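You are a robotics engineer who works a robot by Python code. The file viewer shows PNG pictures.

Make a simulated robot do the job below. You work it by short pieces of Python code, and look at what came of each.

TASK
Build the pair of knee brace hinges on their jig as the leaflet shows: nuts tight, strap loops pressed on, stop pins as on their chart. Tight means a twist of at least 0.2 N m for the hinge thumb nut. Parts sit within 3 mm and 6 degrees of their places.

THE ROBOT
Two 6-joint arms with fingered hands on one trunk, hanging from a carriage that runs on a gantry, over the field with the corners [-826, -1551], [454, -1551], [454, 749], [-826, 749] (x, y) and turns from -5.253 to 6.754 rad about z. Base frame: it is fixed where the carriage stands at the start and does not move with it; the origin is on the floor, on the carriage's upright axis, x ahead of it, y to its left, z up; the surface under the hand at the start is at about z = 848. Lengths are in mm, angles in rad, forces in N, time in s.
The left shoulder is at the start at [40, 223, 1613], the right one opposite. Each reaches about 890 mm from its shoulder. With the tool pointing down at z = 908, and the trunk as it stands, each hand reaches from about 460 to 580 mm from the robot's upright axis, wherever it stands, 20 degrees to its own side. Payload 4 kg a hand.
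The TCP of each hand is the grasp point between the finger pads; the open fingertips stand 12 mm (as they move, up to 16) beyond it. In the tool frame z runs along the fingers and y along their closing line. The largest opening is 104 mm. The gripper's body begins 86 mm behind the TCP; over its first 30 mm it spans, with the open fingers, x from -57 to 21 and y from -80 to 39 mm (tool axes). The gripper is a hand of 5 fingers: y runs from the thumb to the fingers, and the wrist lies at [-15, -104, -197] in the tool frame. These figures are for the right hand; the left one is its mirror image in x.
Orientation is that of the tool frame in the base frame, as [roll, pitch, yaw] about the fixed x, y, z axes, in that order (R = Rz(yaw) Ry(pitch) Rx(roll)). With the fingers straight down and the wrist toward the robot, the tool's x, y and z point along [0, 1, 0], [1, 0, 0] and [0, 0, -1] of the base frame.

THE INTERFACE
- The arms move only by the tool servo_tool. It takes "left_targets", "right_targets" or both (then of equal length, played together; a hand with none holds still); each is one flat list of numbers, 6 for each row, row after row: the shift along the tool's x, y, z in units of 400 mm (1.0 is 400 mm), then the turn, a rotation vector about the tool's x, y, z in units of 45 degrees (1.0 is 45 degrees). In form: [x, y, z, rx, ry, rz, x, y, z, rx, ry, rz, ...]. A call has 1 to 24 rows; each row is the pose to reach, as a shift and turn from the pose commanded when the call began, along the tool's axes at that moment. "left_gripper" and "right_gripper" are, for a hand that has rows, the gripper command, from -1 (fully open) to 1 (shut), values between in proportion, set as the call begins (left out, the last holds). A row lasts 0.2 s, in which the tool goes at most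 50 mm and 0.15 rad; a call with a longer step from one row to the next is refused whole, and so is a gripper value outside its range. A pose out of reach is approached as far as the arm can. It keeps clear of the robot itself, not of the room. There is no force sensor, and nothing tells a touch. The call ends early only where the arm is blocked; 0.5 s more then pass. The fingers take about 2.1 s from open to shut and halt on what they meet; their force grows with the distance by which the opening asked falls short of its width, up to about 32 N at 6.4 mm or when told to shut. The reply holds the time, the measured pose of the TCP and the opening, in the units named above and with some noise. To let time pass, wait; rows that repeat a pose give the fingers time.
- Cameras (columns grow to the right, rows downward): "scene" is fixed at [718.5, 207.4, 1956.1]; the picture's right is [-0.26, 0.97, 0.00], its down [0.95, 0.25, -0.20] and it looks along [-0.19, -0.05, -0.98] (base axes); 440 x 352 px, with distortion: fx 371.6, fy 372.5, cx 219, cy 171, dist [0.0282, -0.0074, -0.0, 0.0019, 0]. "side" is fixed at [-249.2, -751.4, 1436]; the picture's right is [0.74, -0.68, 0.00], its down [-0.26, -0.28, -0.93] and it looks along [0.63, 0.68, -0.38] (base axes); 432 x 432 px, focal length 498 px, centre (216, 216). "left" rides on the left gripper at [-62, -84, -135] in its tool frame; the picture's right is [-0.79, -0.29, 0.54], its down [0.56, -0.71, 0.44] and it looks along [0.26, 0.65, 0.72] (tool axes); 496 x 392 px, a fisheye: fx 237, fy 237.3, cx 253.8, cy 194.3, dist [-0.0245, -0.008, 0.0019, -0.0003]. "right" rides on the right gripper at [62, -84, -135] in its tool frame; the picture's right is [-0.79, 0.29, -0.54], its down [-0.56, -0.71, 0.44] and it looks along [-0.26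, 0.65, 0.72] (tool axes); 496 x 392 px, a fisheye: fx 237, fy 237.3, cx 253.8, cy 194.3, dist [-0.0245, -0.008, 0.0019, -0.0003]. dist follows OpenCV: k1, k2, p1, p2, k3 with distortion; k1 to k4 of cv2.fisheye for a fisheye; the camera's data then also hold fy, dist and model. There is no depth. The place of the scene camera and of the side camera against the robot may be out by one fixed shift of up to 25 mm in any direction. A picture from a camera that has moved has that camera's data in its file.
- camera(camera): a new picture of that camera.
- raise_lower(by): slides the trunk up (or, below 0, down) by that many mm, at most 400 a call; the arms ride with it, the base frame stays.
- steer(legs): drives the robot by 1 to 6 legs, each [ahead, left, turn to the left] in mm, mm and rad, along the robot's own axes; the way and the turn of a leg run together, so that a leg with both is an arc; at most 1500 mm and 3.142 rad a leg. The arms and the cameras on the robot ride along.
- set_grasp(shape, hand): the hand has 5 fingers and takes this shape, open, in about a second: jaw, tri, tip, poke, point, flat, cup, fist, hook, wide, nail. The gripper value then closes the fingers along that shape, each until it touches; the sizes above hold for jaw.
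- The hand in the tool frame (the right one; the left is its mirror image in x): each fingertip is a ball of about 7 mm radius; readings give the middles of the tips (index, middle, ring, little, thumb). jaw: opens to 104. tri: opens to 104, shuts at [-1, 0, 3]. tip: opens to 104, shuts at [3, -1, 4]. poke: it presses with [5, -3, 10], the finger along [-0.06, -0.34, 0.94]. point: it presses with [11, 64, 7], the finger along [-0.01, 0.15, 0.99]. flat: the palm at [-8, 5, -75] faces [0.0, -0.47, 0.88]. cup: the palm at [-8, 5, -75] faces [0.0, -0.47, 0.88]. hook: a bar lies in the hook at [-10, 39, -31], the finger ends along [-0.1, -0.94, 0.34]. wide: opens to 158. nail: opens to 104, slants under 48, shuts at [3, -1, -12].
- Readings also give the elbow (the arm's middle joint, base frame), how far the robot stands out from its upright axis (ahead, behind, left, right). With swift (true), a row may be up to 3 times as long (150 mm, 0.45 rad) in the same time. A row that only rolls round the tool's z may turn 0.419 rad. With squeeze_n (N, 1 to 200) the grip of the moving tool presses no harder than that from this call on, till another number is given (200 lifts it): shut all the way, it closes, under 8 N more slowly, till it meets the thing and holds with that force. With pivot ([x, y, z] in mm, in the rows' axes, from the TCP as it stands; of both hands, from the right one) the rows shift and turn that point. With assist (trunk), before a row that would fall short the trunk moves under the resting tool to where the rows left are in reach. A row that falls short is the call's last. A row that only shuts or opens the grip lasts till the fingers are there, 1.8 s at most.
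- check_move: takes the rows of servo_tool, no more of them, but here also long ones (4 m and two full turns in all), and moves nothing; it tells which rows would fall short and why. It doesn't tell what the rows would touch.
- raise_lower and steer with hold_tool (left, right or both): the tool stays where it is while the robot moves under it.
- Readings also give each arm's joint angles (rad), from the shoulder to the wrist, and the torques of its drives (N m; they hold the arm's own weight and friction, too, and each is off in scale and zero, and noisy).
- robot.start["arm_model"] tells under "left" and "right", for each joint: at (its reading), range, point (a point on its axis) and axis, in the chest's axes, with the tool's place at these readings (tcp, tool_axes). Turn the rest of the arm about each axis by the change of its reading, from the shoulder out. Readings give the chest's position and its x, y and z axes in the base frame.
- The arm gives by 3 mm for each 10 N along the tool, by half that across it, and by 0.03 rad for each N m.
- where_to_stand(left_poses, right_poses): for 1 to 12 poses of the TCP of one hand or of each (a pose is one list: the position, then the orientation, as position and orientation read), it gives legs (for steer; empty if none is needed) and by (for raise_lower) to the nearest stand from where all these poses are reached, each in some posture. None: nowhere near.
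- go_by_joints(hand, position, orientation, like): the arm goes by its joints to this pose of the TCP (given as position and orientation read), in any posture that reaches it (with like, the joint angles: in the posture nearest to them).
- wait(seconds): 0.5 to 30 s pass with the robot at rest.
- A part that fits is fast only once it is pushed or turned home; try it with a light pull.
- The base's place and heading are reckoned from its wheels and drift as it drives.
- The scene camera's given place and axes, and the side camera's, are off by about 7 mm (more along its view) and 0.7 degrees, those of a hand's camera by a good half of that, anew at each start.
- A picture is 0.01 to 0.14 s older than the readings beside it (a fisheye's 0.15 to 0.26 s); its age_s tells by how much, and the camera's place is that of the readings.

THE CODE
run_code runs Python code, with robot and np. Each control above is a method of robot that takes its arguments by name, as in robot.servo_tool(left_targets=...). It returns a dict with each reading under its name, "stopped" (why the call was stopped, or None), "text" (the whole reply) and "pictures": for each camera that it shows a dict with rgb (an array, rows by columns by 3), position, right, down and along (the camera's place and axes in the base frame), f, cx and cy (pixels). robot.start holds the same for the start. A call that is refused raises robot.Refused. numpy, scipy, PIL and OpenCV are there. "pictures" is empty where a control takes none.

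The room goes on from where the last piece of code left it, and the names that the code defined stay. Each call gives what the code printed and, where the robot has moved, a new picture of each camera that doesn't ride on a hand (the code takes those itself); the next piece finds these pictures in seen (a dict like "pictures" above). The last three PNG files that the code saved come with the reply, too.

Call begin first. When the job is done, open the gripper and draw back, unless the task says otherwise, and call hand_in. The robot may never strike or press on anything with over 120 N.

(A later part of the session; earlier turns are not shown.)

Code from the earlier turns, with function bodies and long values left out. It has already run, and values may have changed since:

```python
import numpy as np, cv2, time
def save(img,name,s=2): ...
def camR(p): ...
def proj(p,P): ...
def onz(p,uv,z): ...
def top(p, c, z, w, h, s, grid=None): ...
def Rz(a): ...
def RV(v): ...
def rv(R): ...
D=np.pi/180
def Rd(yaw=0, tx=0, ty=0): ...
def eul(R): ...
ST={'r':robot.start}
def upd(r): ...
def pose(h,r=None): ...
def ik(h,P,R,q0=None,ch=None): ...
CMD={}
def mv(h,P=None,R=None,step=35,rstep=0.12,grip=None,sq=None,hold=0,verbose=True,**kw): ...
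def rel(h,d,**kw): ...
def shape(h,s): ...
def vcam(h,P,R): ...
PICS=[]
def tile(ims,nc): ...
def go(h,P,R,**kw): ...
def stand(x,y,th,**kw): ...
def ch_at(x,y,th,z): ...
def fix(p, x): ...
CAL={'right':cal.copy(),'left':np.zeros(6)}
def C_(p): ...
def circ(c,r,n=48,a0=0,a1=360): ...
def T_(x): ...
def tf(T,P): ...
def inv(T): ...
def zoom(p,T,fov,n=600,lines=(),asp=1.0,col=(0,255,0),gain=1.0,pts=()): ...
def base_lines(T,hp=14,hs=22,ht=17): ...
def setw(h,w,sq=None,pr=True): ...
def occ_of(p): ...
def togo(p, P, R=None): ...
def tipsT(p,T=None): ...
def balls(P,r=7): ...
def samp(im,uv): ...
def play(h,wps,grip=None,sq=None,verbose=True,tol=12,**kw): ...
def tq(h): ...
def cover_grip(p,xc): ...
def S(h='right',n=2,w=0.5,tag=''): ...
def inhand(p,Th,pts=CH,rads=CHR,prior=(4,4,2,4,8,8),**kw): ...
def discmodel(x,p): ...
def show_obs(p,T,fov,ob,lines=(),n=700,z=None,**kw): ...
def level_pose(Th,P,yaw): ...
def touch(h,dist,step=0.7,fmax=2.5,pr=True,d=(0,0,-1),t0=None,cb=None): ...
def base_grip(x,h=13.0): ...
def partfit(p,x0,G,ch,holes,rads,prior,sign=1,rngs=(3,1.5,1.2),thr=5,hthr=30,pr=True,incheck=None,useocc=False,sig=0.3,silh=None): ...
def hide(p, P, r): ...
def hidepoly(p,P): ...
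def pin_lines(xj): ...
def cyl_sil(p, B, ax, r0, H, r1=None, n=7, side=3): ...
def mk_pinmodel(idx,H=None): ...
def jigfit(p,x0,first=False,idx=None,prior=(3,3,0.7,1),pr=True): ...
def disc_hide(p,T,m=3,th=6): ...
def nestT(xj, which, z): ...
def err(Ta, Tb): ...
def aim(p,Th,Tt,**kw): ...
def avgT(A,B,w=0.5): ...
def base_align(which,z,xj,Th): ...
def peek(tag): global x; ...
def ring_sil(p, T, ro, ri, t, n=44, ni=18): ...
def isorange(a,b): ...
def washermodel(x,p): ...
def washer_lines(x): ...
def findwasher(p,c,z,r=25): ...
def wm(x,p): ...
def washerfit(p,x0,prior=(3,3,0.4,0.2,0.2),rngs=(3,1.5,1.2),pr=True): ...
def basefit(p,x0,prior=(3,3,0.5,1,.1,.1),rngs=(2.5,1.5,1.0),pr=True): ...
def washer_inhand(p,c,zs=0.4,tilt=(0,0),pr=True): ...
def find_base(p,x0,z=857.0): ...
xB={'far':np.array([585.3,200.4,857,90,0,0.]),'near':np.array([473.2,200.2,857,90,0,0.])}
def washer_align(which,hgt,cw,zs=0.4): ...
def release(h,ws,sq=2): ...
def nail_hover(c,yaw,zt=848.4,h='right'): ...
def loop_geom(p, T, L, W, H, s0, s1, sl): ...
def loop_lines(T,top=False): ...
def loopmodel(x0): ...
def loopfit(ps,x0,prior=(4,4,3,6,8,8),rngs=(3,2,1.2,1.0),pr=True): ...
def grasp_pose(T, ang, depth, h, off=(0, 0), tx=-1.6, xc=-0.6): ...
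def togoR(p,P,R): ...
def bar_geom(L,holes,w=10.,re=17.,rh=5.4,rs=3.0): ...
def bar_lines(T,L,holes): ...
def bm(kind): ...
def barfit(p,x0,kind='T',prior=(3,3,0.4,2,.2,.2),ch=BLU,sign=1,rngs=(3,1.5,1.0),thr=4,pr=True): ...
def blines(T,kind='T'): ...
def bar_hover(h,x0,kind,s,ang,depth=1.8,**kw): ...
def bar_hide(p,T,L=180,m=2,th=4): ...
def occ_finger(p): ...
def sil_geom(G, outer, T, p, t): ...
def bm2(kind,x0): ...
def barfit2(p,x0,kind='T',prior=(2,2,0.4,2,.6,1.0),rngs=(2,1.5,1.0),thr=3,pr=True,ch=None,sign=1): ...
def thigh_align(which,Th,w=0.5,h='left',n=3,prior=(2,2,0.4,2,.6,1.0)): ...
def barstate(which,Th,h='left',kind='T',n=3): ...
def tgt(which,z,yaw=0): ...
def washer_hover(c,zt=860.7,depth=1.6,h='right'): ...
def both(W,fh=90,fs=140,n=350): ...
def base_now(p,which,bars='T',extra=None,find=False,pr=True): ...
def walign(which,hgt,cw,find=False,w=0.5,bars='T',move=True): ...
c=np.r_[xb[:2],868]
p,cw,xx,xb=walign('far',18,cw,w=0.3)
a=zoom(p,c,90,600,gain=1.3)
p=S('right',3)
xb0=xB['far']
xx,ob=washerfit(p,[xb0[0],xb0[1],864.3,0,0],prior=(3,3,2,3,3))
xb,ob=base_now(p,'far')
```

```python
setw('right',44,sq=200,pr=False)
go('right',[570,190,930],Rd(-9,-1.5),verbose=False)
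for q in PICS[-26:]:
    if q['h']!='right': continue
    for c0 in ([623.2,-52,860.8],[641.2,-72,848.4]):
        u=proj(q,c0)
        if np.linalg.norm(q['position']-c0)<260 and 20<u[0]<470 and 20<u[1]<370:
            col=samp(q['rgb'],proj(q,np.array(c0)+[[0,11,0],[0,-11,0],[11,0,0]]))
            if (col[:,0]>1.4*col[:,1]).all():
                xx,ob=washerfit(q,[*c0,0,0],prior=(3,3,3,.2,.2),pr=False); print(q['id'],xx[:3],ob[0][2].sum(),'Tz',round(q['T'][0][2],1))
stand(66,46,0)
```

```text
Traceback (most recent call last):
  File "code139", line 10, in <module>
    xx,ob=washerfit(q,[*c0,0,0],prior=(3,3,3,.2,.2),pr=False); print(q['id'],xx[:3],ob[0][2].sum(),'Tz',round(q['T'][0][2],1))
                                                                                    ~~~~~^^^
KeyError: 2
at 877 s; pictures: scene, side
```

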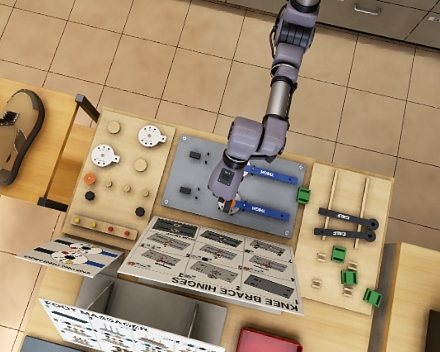

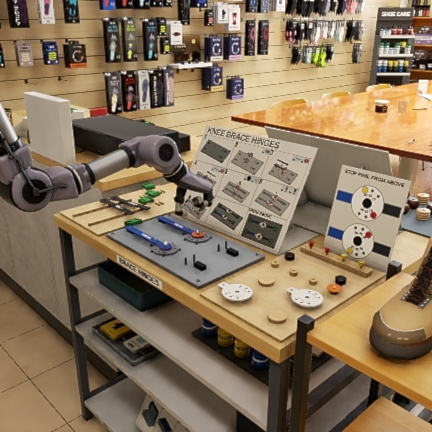

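```python
def SP(q):
    h=q['h']; p=C_(q); p['occ']=occ_of(p)
    vc=fix(vcam(h,np.zeros(3),np.eye(3)),CAL[h]); R=camR(p).T@camR(vc); P=p['position']-R@vc['position']
    P=0.65*P+0.35*p['tool'][0]; R=RV(0.4*rv(p['tool'][1]@R.T))@R
    p['T']=(P,R); p['position']=P+R@vc['position']; p['right'],p['down'],p['along']=camR(vc)@R.T
    return p
for q in PICS[-28:]:
    if q['h']!='right': continue
    q=SP(q)
    for c0 in ([623.2,-52,860.8],[641.2,-72,848.4]):
        u=proj(q,c0)
        if np.linalg.norm(q['position']-c0)<260 and 20<u[0]<470 and 20<u[1]<370:
            col=samp(q['rgb'],proj(q,np.array(c0)+[[0,11,0],[0,-11,0],[11,0,0]]))
            if (col[:,0]>1.4*col[:,1]).all():
                xx,ob=washerfit(q,[*c0,0,0],prior=(3,3,3,.2,.2),pr=False); print(q['id'],xx[:3],ob[2].sum(),'Tz',round(q['T'][0][2],1))
stand(66,46,0)
R=Rd(-20,-1.5); off=R@np.array([4.6,-1.0,0]); c0=np.array([622.5,-226,860.7])
go('right',c0+[0,0,30]-off,R,verbose=False); p=S('right',3); c0=findwasher(p,c0,860.7,12); x,ob=washerfit(p,[*c0,0,0],prior=(3,3,3,.2,.2))
save(tile([zoom(p,x[:3],140,700,washer_lines(x),gain=1.3),cv2.resize(p['rgb'],None,fx=1.7,fy=1.7)],2),'a.png',1)
```

```text
207 [622.74 -51.12 862.04] 48 Tz 893.6
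208 [622.78 -52.27 861.62] 46 Tz 877.3
209 [622.48 -51.84 861.96] 33 Tz 863.1
212 [623.2 -52.  860.8] 0 Tz 863.2
213 [624.32 -51.37 862.52] 7 Tz 862.5
214 [621.54 -52.91 860.43] 5 Tz 862.5
216 [640.18 -70.6  848.95] 55 Tz 903.2
217 [640.5  -71.77 849.1 ] 52 Tz 878.8
218 [640.85 -71.59 849.12] 49 Tz 857.1
219 [641.31 -71.76 849.46] 47 Tz 856.3
220 [640.95 -71.68 849.6 ] 42 Tz 843.7
221 [640.27 -68.99 855.3 ] 20 Tz 848.8
drive None [68.3, 49.5, 0.01] [66.5, 51.0, 1423.5]
edge [ 621.48 -225.72  862.2     0.03   -0.02] n 54 med 0.15 inl 0.98 sd [0.2  0.23 0.5  0.19 0.2 ]
at 882 s; pictures: scene, side, a.png
```

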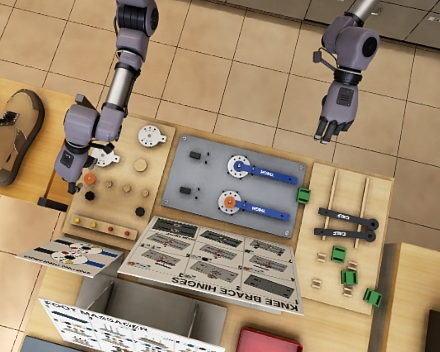

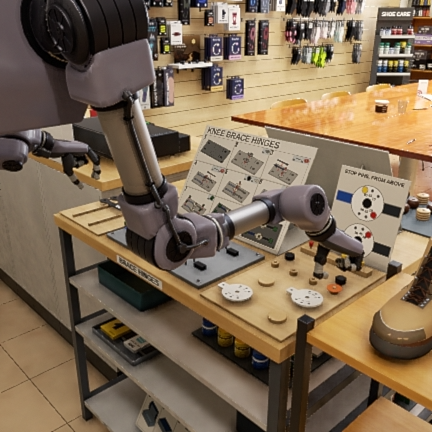

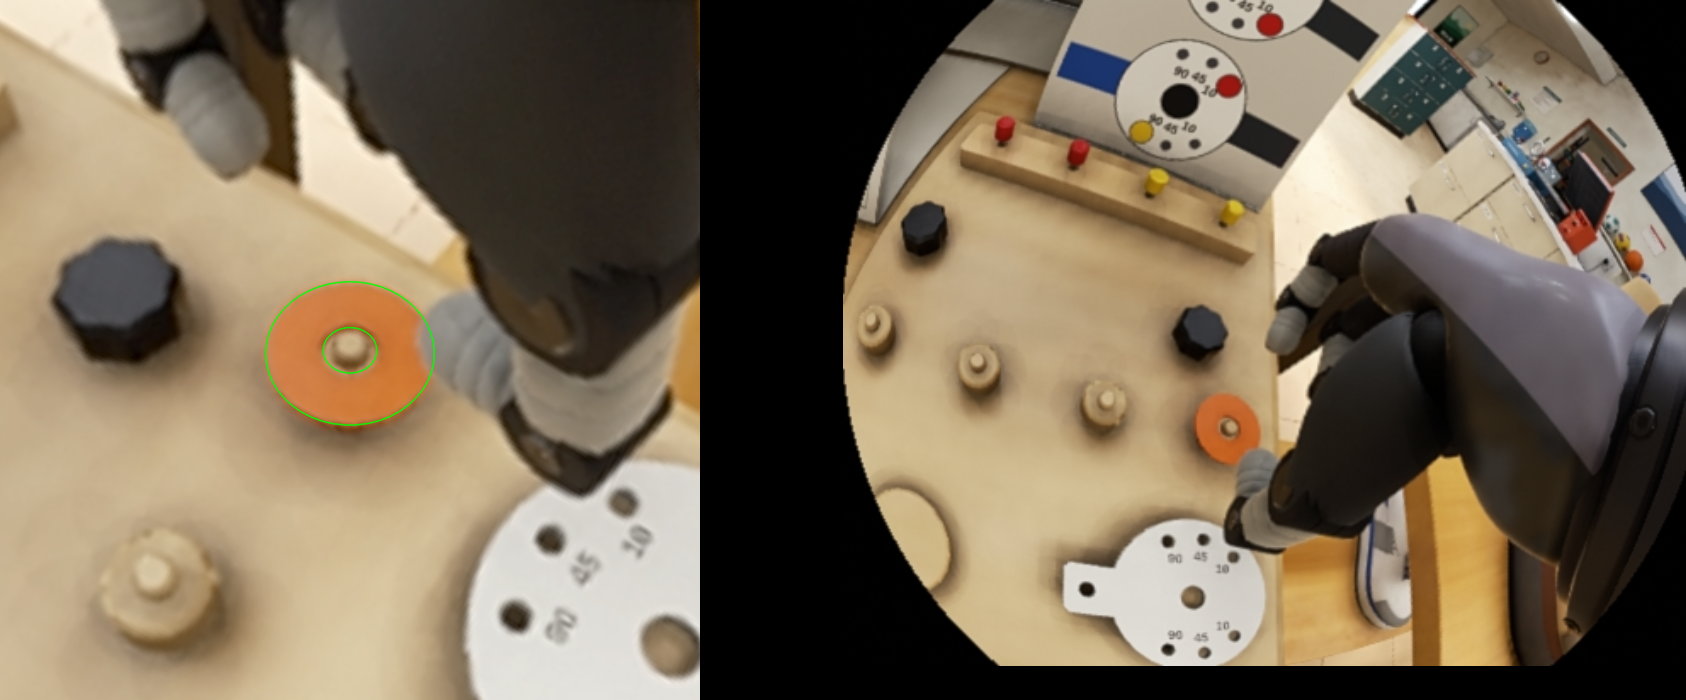

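```python
def offs(h,n=6,amp=0.4):
    # mean of reading - command over several nearby poses
    P0,R_=CMD[h]; d=[]
    for k in range(n):
        a=2*np.pi*k/n; mv(h,P0+amp*np.array([np.cos(a),np.sin(a),0.5*(-1)**k]),verbose=False); d.append(pose(h)[0]-CMD[h][0])
    mv(h,P0,verbose=False); d.append(pose(h)[0]-CMD[h][0]); d=np.array(d); print('offs',d.mean(0),'sd',d.std(0)); return d.mean(0)
off=R@np.array([5.2,-1.0,0]); Ps=[]
for dz in (14,8,4):
    Pc,_=togo(p,np.r_[x[:2],860.7+dz]-off,R); go('right',Pc,R,step=8,verbose=False)
    p=S('right',3); x,ob=washerfit(p,[x[0],x[1],860.9,0,0],prior=(3,3,.3,.2,.2)); Pc,_=togo(p,np.r_[x[:2],855.3]-off,R); Ps.append(Pc); print(Pc,p['T'][0]-p['cmd'][0])
Pg=np.mean(Ps,0); go('right',Pg+[0,0,4],R,step=4,verbose=False); o=offs('right',8)
Pg[2]=0.35*Pg[2]+0.65*(855.3-o[2]); print(Pg)
touch('right',CMD['right'][0][2]-Pg[2],1.0,2.5)
setw('right',39)
p=S('right',3); x,ob=washerfit(p,[x[0],x[1],861.5,0,0],prior=(3,3,3,.2,.2)); print(tf(inv(p['T']),x[:3]))
save(zoom(p,x[:3],100,700,gain=1.3),'a.png',1)
```

```text
edge [ 622.38 -226.1   861.02   -0.04   -0.03] n 54 med 0.12 inl 0.93 sd [0.11 0.13 0.24 0.19 0.19]
[ 621.67 -232.72  856.55] [-0.13  1.4  -1.22]
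edge [ 622.2  -226.82  861.18   -0.1    -0.08] n 50 med 0.12 inl 0.86 sd [0.12 0.14 0.24 0.19 0.19]
[ 622.41 -232.74  856.34] [-1.05  0.69 -1.01]
edge [ 623.09 -225.91  860.97   -0.03   -0.01] n 49 med 0.13 inl 0.84 sd [0.13 0.14 0.24 0.18 0.19]
[ 622.04 -233.01  856.1 ] [ 0.21  1.87 -0.77]
offs [ 0.15  0.92 -0.81] sd [0.57 0.48 0.75]
[ 622.04 -232.82  856.18]
touch 859.3:-0.0 858.3:0.1 857.3:0.5 856.3:-0.1 F [ 0.96 -0.24 -0.06] read [ 622.1 -232.6  856.6] 
right w 37.6 idx [  8.5  25.3 -11.6] mid [-10.2  -4.  -47.9] thumb [ -0.5 -26.4 -12.5]
edge [ 622.62 -226.3   860.3    -0.01    0.02] n 39 med 0.18 inl 0.85 sd [0.29 0.29 0.54 0.19 0.2 ]
[ 4.59 -0.59 -4.74]
at 894 s; pictures: scene, side, a.png
```

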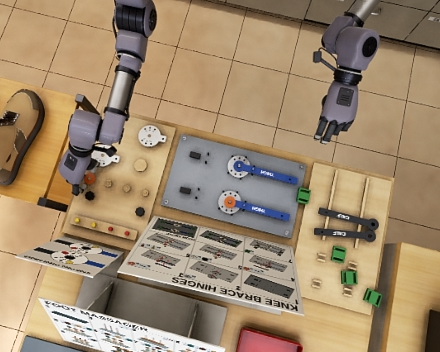

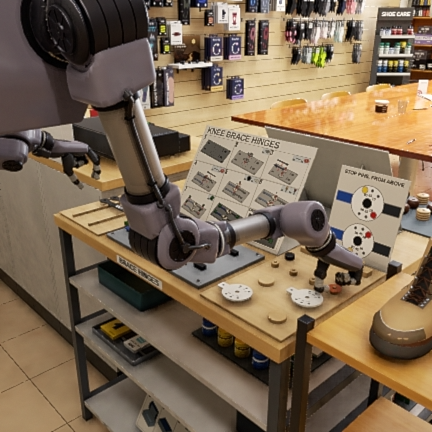

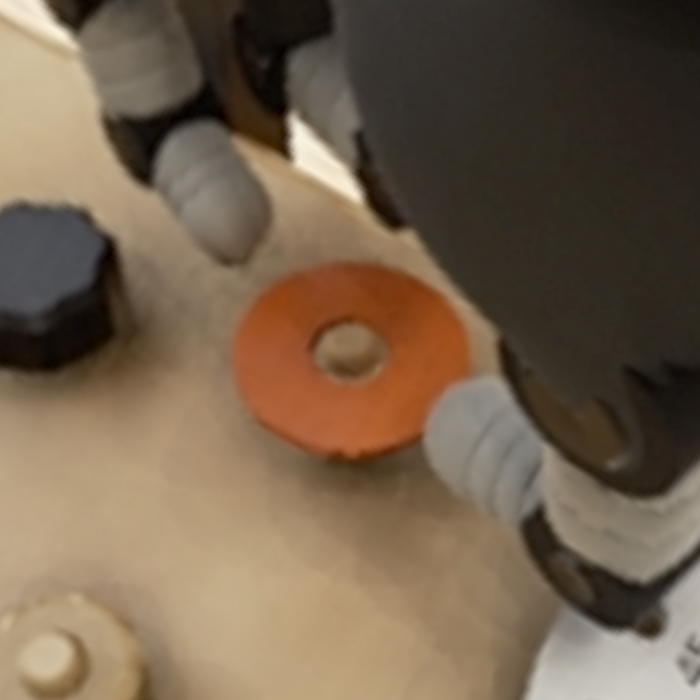

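```python
rel('right',[0,0,-0.4],verbose=False)
ims=[]
for w in (33,29):
    setw('right',w); p=S('right',2); xx,ob=washerfit(p,[x[0],x[1],860.9,0,0],prior=(3,3,.5,4,4)); ims.append(zoom(p,x[:3],80,460,gain=1.3))
if max(abs(xx[3]),abs(xx[4]))<4:
    play('right',[CMD['right']],grip=1,sq=5,verbose=False); upd(robot.wait(seconds=0.6)); print(ST['r']['right_width'],ST['r']['right_fingertips'])
    p=S('right',3); xx,ob=washerfit(p,[x[0],x[1],860.9,0,0],prior=(3,3,.7,4,4)); print(tf(inv(p['T']),xx[:3])); ims.append(zoom(p,x[:3],80,460,gain=1.3))
save(tile(ims,3),'a.png',1)
```

```text
right w 32.8 idx [  7.7  22.7 -11.8] mid [-10.2  -4.  -47.9] thumb [  0.4 -23.7 -13.8]
edge [ 622.87 -226.05  860.79    0.24    0.59] n 37 med 0.16 inl 0.86 sd [0.25 0.25 0.47 0.63 0.71]
right w 28.6 idx [  7.8  20.7 -11.8] mid [-10.2  -4.  -47.7] thumb [  1.6 -21.2 -13. ]
edge [ 623.5  -225.95  860.91    0.24    0.01] n 36 med 0.19 inl 0.83 sd [0.26 0.26 0.46 0.61 0.8 ]
25.6 [[7.7, 19.2, -11.4], [-10.4, -2.6, -56.8], [-27.3, -6.4, -62.7], [-42.1, -8.7, -68.5], [0.2, -20.8, -12.6]]
edge [ 623.53 -225.78  860.89   -0.2     0.7 ] n 36 med 0.20 inl 0.89 sd [0.32 0.32 0.6  0.71 0.92]
[ 5.41 -0.16 -5.61]
at 900 s; pictures: scene, side, a.png
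```

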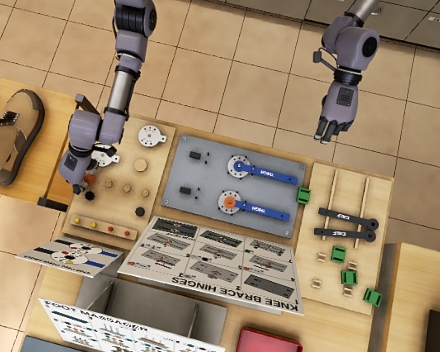

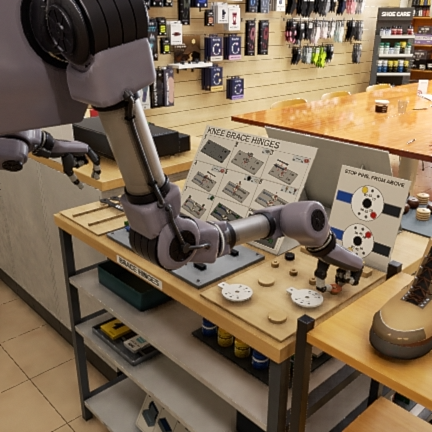

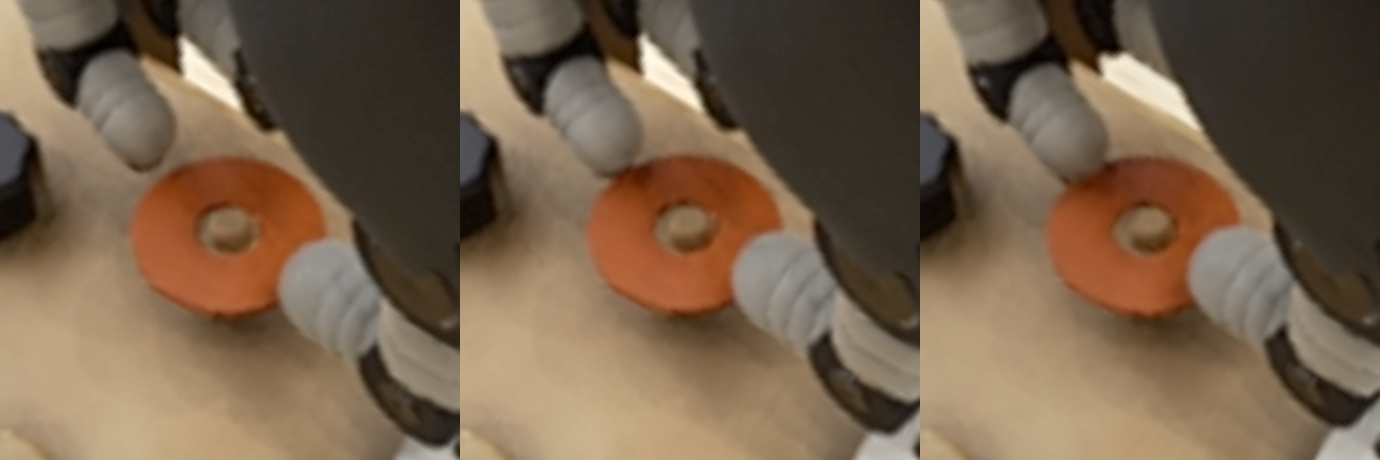

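```python
rel('right',[0,0,3],step=1.5,verbose=False)
p=S('right',2); cw,xx,ob=washer_inhand(p,np.array([5.4,-0.3,-5.7]),zs=0.7); print(cw); a=zoom(p,x[:3],90,600,gain=1.3)
rel('right',[0,0,8],step=3,verbose=False)
rel('right',[0,30,18],step=6,verbose=False)
p=S('right',3); cw,xx,ob=washer_inhand(p,np.array([5.4,-0.3,-5.8]),zs=0.5); print(cw,ST['r']['right_width'])
save(tile([a,zoom(p,xx[:3],90,600,washer_lines(xx),gain=1.3)],2),'a.png',1)
```

```text
edge [ 624.46 -226.13  863.72    0.91    0.29] n 34 med 0.13 inl 0.94 sd [0.3  0.31 0.56 0.62 0.81]
[ 5.47 -0.2  -5.33]
edge [ 624.8  -195.89  890.93    1.77   -1.07] n 40 med 0.22 inl 0.78 sd [0.24 0.25 0.46 0.67 0.87]
[ 5.63 -0.56 -5.93] 25.1
at 905 s; pictures: scene, side, a.png
```

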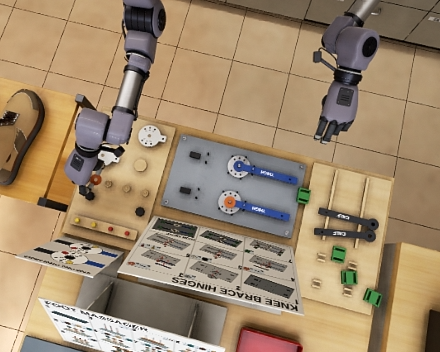

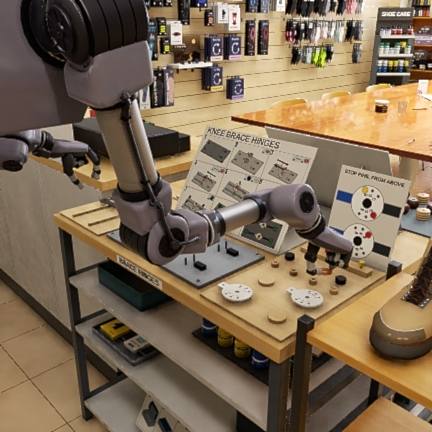

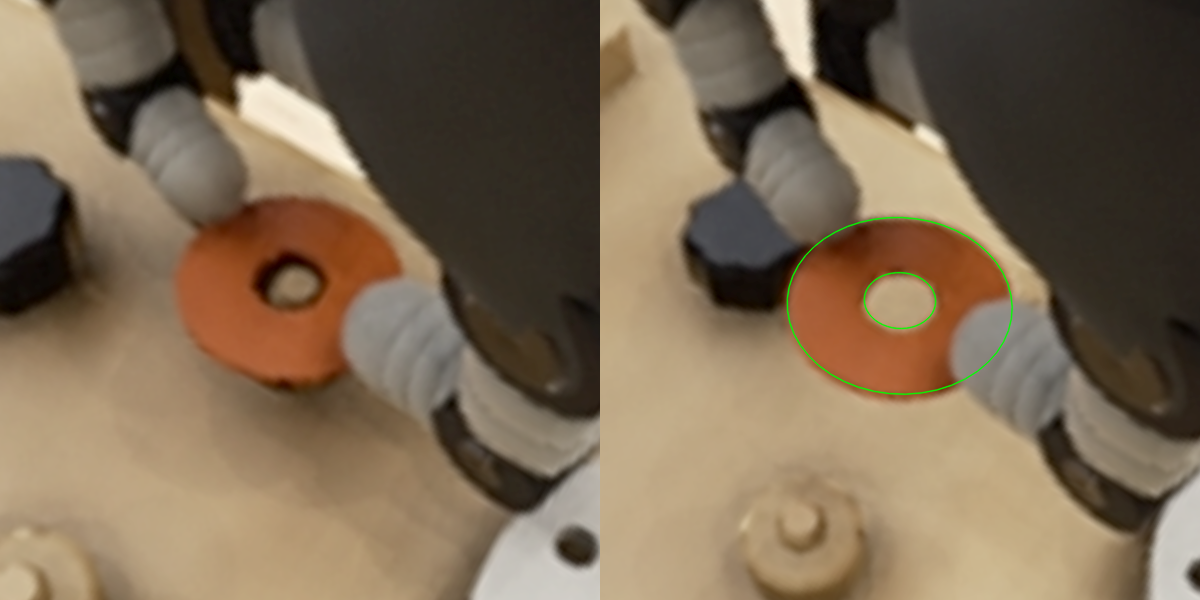

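```python
R=Rd(-9,-1.5); go('right',[605,-215,908],R,step=10,rstep=0.04,verbose=False)
stand(-60,480,0)
go('right',np.array([473.4,199.5,895])-R@cw,R,step=10)
p,cw,xx,xb=walign('near',27,cw,find=True,move=False)
c=np.r_[xb[:2],868]; a=zoom(p,c,120,460,washer_lines(xx)+base_lines(T_(xb),12,21,16),gain=1.3)
p,cw,xx,xb=walign('near',26,cw)
p,cw,xx,xb=walign('near',25,cw)
touch('right',7,1,2.5)
p,cw,xx,xb=walign('near',18,cw,w=0.3)
save(tile([a,zoom(p,c,90,460,gain=1.3)],2),'a.png',1)
```

```text
drive None [-58.7, 482.1, 0.003] [-58.3, 478.2, 1422.3]
right at [473.3 191.5 889. ] dev [ 0.08 -2.33 -0.09] rotdev(deg) [-0.22  0.07  0.19] w 25.1 t 909.9
part [473.8  200.01 856.87  89.91   0.03  -0.01] edges 78 inl 0.86 holes [] hres 0.00 sd [0.1  0.09 0.24 0.17 0.1  0.1 ]
washer vs base [-1.16 -1.71 37.66] tilt [-0.02 -0.37] cw [ 5.53 -0.64 -5.86]
part [473.71 199.96 857.25  89.86   0.02  -0.02] edges 80 inl 0.93 holes [] hres 0.00 sd [0.1  0.09 0.25 0.15 0.1  0.1 ]
washer vs base [-1.01 -1.65 37.32] tilt [ 0.18 -0.8 ] cw [ 5.48 -0.69 -5.81]
part [473.69 199.56 857.36  89.95   0.01  -0.03] edges 70 inl 0.96 holes [] hres 0.00 sd [0.1  0.09 0.23 0.17 0.1  0.1 ]
washer vs base [ 0.2   0.46 26.58] tilt [-1.09  0.92] cw [ 5.47 -0.61 -5.75]
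touch 875.2:-0.6 874.2:-0.7 873.2:1.3 872.2:1.4 871.2:-0.5 870.2:0.8 869.2:0.5 F [-0.87 -0.13  0.53] read [473.8 192.9 869.4] 
part [474.08 199.44 857.52  89.82   0.03  -0.02] edges 66 inl 0.94 holes [] hres 0.00 sd [0.1  0.08 0.21 0.2  0.1  0.1 ]
washer vs base [ 0.62 -0.68 17.65] tilt [-2.09  0.4 ] cw [ 5.44 -0.59 -5.76]
at 918 s; pictures: scene, side, a.png
```

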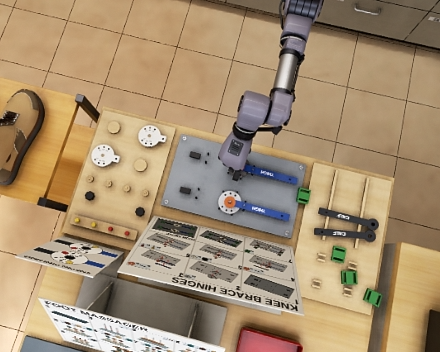

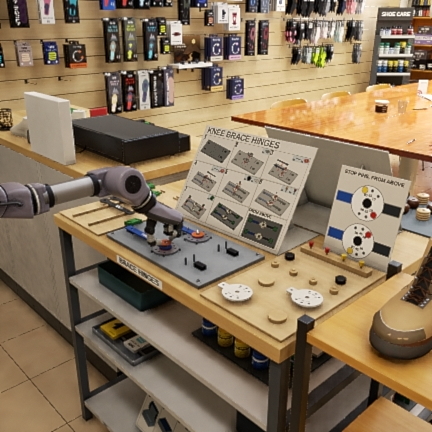

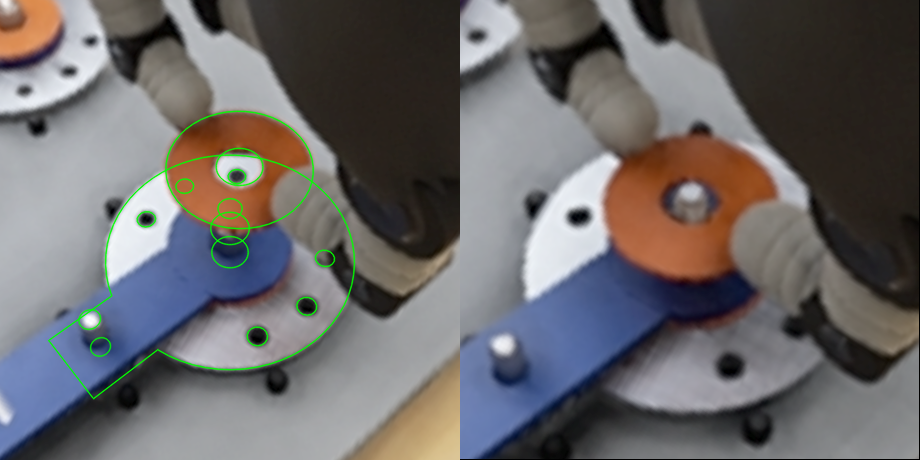

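```python
ims=[]
for dz in (4.2,2.8,2.8):
    touch('right',dz,0.7,3.5)
    p,c3,xx,xb=walign('near',11,cw,w=1,move=False); ims.append(zoom(p,c,90,460,gain=1.3))
    if max(abs(xx[3]),abs(xx[4]))>6: break
save(tile(ims,3),'a.png',1)
```

```text
touch 868.8:-1.1 868.1:0.1 867.4:0.5 866.7:2.0 866.0:2.8 865.3:0.1 F [0.26 0.3  0.08] read [473.6 193.  866.9] 
part [473.38 199.38 858.01  89.88   0.    -0.05] edges 72 inl 0.90 holes [] hres 0.00 sd [0.11 0.08 0.22 0.15 0.1  0.1 ]
washer vs base [-0.41 -0.71 14.95] tilt [-0.89  1.27] cw [ 5.53 -0.56 -5.67]
touch 864.6:1.4 863.9:1.7 863.2:1.9 862.5:0.4 F [-0.87 -0.24  0.44] read [473.8 193.2 862.9] 
part [473.18 199.61 857.6   89.58   0.02  -0.03] edges 65 inl 0.85 holes [] hres 0.00 sd [0.11 0.09 0.21 0.23 0.1  0.1 ]
washer vs base [ 0.36 -0.35 11.07] tilt [2.68 0.44] cw [ 5.36 -0.47 -5.81]
touch 861.8:0.0 861.1:-0.8 860.4:2.0 859.7:-0.4 F [ 0.19 -0.4  -0.37] read [474.2 194.2 861.5] 
part [473.2  199.82 857.57  89.43   0.02  -0.02] edges 63 inl 0.89 holes [] hres 0.00 sd [0.12 0.08 0.22 0.16 0.1  0.1 ]
washer vs base [ 0.4  -0.35  9.11] tilt [3.13 0.88] cw [ 5.34 -0.36 -5.84]
at 925 s; pictures: scene, side, a.png
```

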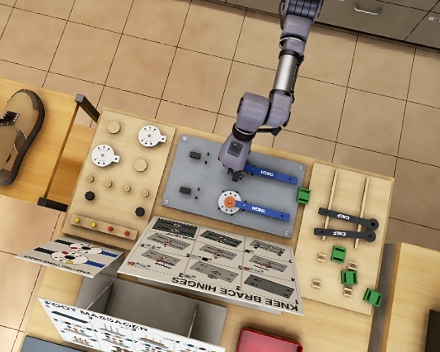

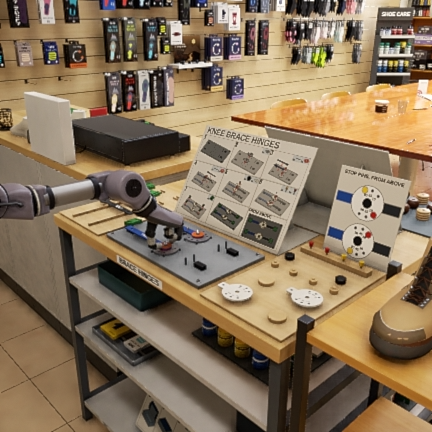

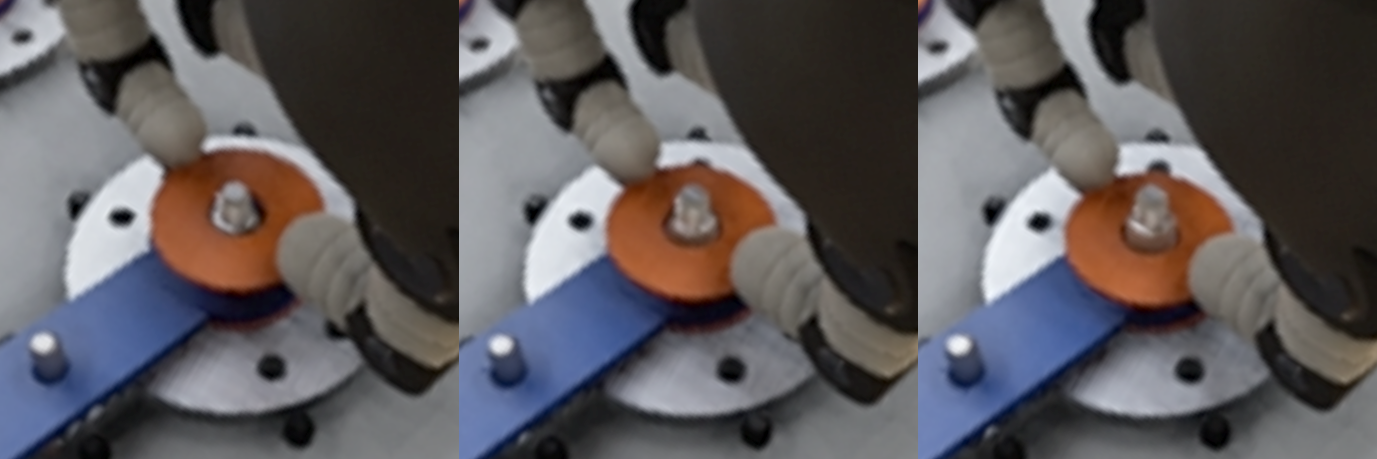

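```python
touch('right',1.4,0.7,3)
release('right',[29,34,42])
rel('right',[0,0,12],step=6,verbose=False); rel('right',[0,-15,25],verbose=False)
p=S('right',3); xb0=xB['near']; xx,ob=washerfit(p,[xb0[0],xb0[1],864.3,0,0],prior=(3,3,2,3,3)); hidepoly(p,circ(xx[:3],19.5)); xb,ob=base_now(p,'near'); print(xx[:3]-xb[:3])
save(tile([zoom(p,c,100,700,gain=1.3),zoom(p,c,100,700,washer_lines([*xb[:2],xb[2]+7,0,0])+base_lines(T_(xb),12,21,16),gain=1.3)],2),'a.png',1)
save(p['rgb'],'b.png',2)
```

```text
touch 859.0:-0.0 858.3:-0.5 F [ 0.04 -0.54 -0.49] read [473.  194.3 859.9] 
edge [471.52 201.49 865.36   0.99   0.07] n 39 med 0.10 inl 0.95 sd [0.28 0.21 0.69 0.92 1.07]
part [472.02 201.03 857.54  89.63   0.03   0.  ] edges 133 inl 0.94 holes [] hres 0.00 sd [0.07 0.07 0.18 0.13 0.09 0.09]
[-0.5   0.46  7.82]
at 931 s; pictures: scene, side, a.png, b.png
```

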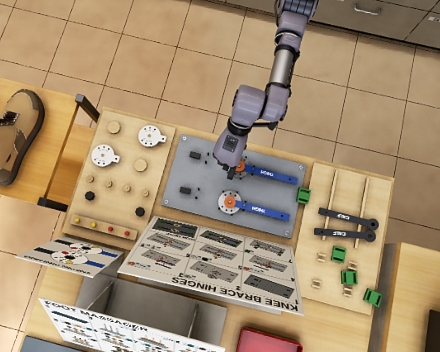

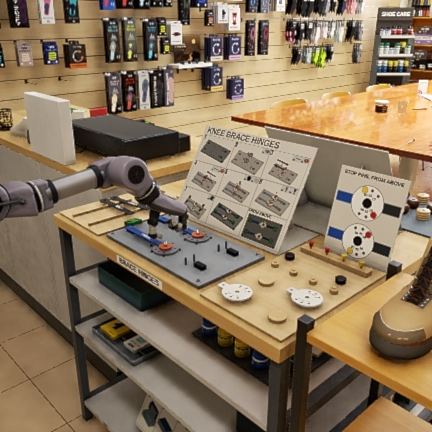

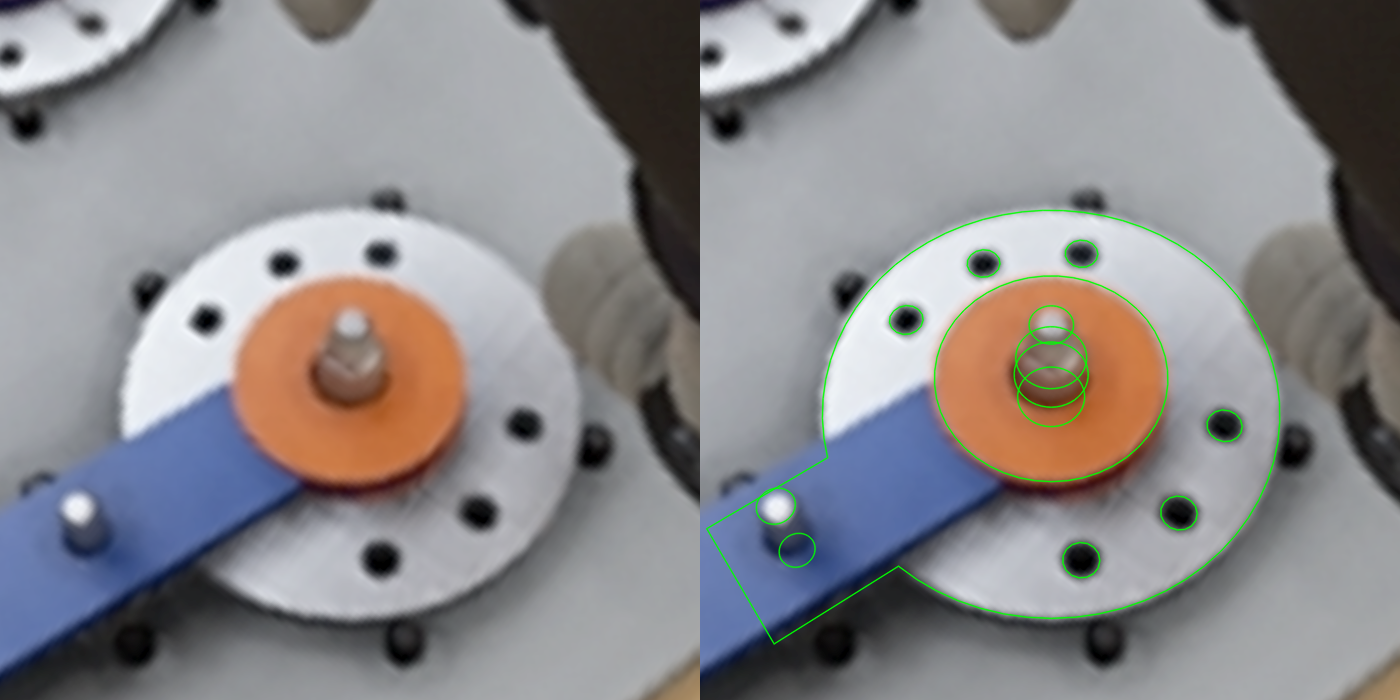

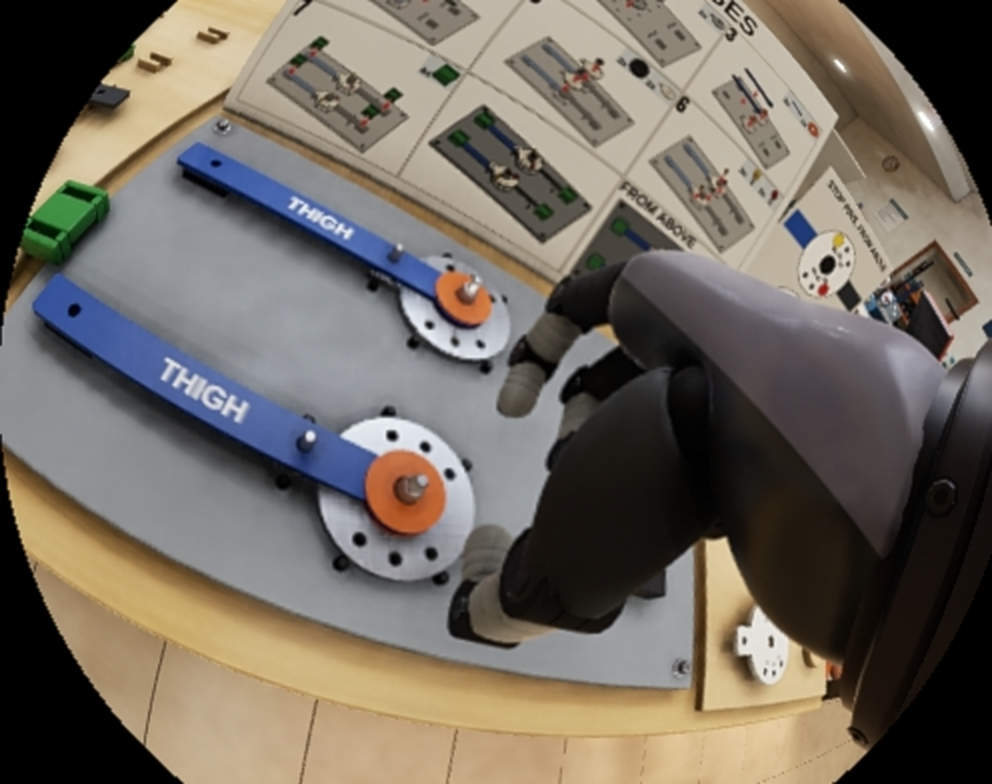

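```python
setw('right',44,sq=200,pr=False)
go('right',[440,200,960],Rd(-20,-1.5),verbose=False)
shape('right','tri'); setw('right',31,sq=200)
for th in (15,20,30):
    Rr=Rz(th*D)
    for rel_ in ([520,-260,0],[540,-240,0]):
        st=np.array([560,551,0])-Rr@np.array(rel_)
        ch=ch_at(st[0],st[1],th*D,1423)
        print(th,st[:2],[ (np.round(r[0],2),round(r[1],1),round(r[2],2)) for r in [ik('right',[544,551,863],Rd(0,-1.6),ch=ch)]],ik('right',[591,551,863],Rd(10,-1.6),ch=ch)[1:],'left hand',(st+Rr@[300,330,0])[:2])
ps=robot.camera(camera='side')['pictures']['side']
print(onz(ps,np.array([[30,160],[75,165],[110,152],[183,140]]),893))
print(ST['r']['stands out'] if 'stands out' in ST['r'] else [k for k in ST['r']])
```

```text
right tri 97.5 [[10.5, 57.4, 3.1], [-10.9, 55.4, 4.3], [-25.5, -6.6, -55.6], [-41.8, -10.1, -61.8], [-0.3, -58.1, 1.7]]
right w 29.1 idx [ 8.  22.3  3.9] mid [-10.2  22.3   4.4] thumb [ -0.3 -23.    2.7]
15 [ -9.57 667.55] [(array([ 0.05, -0.11,  0.  ,  1.5 , -0.32, -0.9 ,  0.35]), 0.0, 0.04)] (4.637494343148951e-13, 0.12231945360715737) left hand [ 194.79 1063.96]
15 [-23.72 643.06] [(array([ 0.1 , -0.15,  0.  ,  1.42, -0.38, -0.88,  0.37]), 0.0, 0.0)] (1.3213093052334624e-13, 0.0805563388802988) left hand [ 180.65 1039.46]
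20 [-17.57 617.47] [(array([ 0.05, -0.13,  0.  ,  1.47, -0.41, -0.9 ,  0.47]), 0.0, 0.02)] (3.275103377655044e-13, 0.10756224497393414) left hand [ 151.48 1030.17]
20 [-29.52 591.84] [(array([ 0.11, -0.15,  0.  ,  1.39, -0.43, -0.89,  0.48]), 6.6, 0.0)] (1.9965011743523409e-13, 0.0671843430982213) left hand [ 139.52 1004.54]
30 [-20.33 516.17] [(array([ 0.07, -0.15,  0.  ,  1.42, -0.55, -0.93,  0.69]), 6.3, 0.0)] (3.9028901290872025e-13, 0.08098500494565898) left hand [ 74.47 951.95]
30 [-27.65 488.85] [(array([ 0.14, -0.15,  0.  ,  1.33, -0.54, -0.92,  0.7 ]), 20.2, 0.0)] (3.08975491924887e-13, 0.043432418574912784) left hand [ 67.15 924.63]
[[ 510.6  1172.89  893.  ]
 [ 608.68  986.15  893.  ]
 [ 812.18 1064.17  893.  ]
 [1175.84 1022.75  893.  ]]
[553.0, 243.0, 494.0, 347.0]
at 937 s; pictures: scene, side
```

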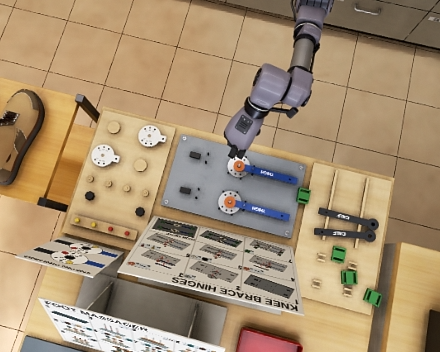

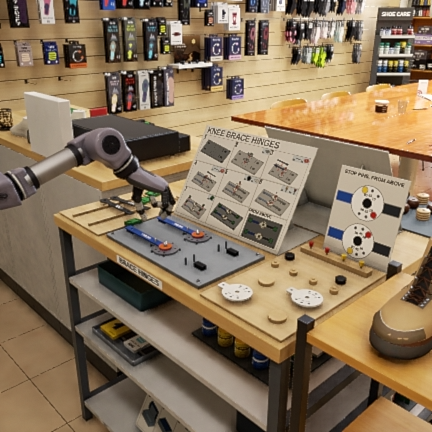

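```python
stand(-10,705,15*D)
print(CMD['right'][0])
P,R=grasp_pose(T_([544.3,619.3,861.2,-90,0,0]),90,1.8,'right',off=(68,0)); print(P,eul(R))
go('right',P+[0,0,70],R,verbose=False); go('right',P+[0,0,40],R)
p=S('right',3)
x,ob=barfit(p,[544.3,619.3,861.2,-90,0,0],'C',prior=(5,5,.4,2,.2,.2),rngs=(6,3,1.5,1),ch=[-1,0,0])
save(tile([zoom(p,[555,580,861],170,700,blines(T_(x),'C'),gain=1.3),cv2.resize(p['rgb'],None,fx=1.7,fy=1.7)],2),'a.png',1)
```

```text
drive None [-13.1, 705.4, 0.267] [-10.4, 705.6, 1424.5]
[543.8 563.6 960.8]
[544.21 551.9  862.8 ] [3.11 0.   1.57]
right at [544.8 552.9 903.6] dev [0.59 1.   0.8 ] rotdev(deg) [0.11 0.31 0.18] w 29.4 t 941.3
part [542.93 620.5  861.4  -89.89  -0.08  -0.01] edges 51 inl 0.84 holes [] hres 0.00 sd [0.15 0.11 0.32 0.09 0.15 0.2 ]
at 942 s; pictures: scene, side, a.png
```

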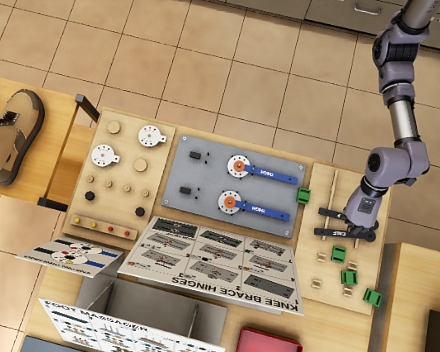

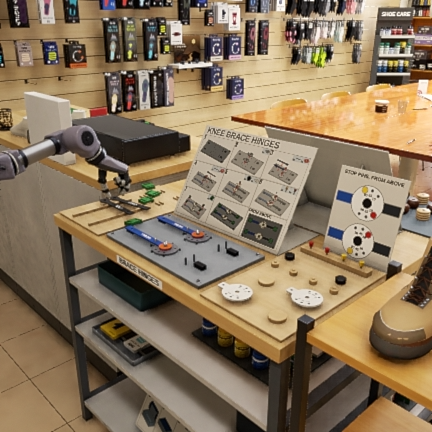

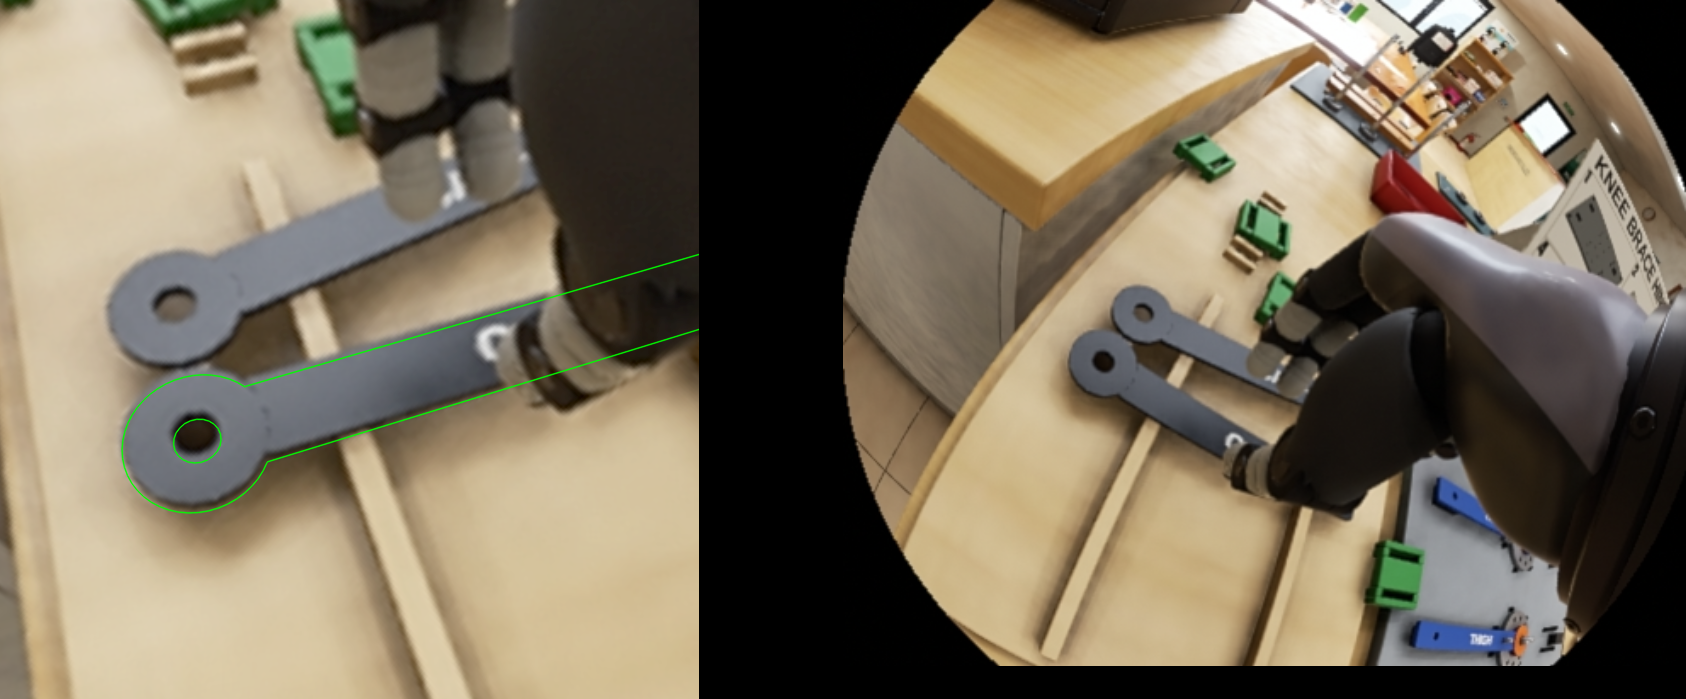

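```python
for ch in ([-1,0,0],[-1,0,1],[-1,0,0.7]):
    x,ob=barfit2(p,[544,620,861.2,-90,0,0],'C',prior=(3,3,.4,2,.2,.2),rngs=(3,1.5,1),ch=ch)
P,R=grasp_pose(T_(x),90,1.8,'right',off=(68,0)); Pc,_=togo(p,P,R); go('right',Pc+[0,0,15],R,step=10,verbose=False)
p=S('right',3)
for ch in ([-1,0,0],[-1,0,1],[-1,0,0.7]):
    x,ob=barfit2(p,[*x[:2],861.2,x[3],0,0],'C',prior=(3,3,.4,2,.2,.2),rngs=(3,1.5,1),ch=ch)
P,R=grasp_pose(T_(x),90,1.8,'right',off=(68,0)); Pc2,_=togo(p,P,R); print(Pc,Pc2); Pg=(Pc+Pc2)/2; Rg=R
save(tile([zoom(p,[550,590,861],140,800,blines(T_(x),'C')+balls(tipsT(p)[[0,1,4]]*[1,1,0]+[0,0,859.4]),gain=1.3),top(p,[560,570],857,200,200,4,20)],2),'a.png',1)
```

```text
part [544.76 620.57 861.25 -89.86   0.05  -0.02] edges 61 inl 0.97 holes [] hres 0.00 sd [0.15 0.1  0.3  0.09 0.15 0.19]
part [545.78 620.43 860.24 -90.01   0.17   0.18] edges 88 inl 0.70 holes [] hres 0.00 sd [0.16 0.08 0.3  0.1  0.14 0.19]
part [545.   620.56 860.98 -89.87   0.13   0.01] edges 63 inl 0.95 holes [] hres 0.00 sd [0.15 0.1  0.3  0.09 0.15 0.19]
part [544.66 620.12 861.06 -90.06   0.12   0.04] edges 54 inl 0.91 holes [] hres 0.00 sd [0.18 0.11 0.34 0.12 0.19 0.19]
part [545.23 619.97 860.32 -89.72   0.1    0.18] edges 78 inl 0.47 holes [] hres 0.00 sd [0.21 0.08 0.34 0.12 0.19 0.19]
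part [544.89 620.14 860.74 -90.01   0.13   0.1 ] edges 56 inl 0.89 holes [] hres 0.00 sd [0.17 0.1  0.33 0.12 0.19 0.19]
[545.48 551.8  862.22] [544.61 552.12 862.84]
at 943 s; pictures: scene, side, a.png
```

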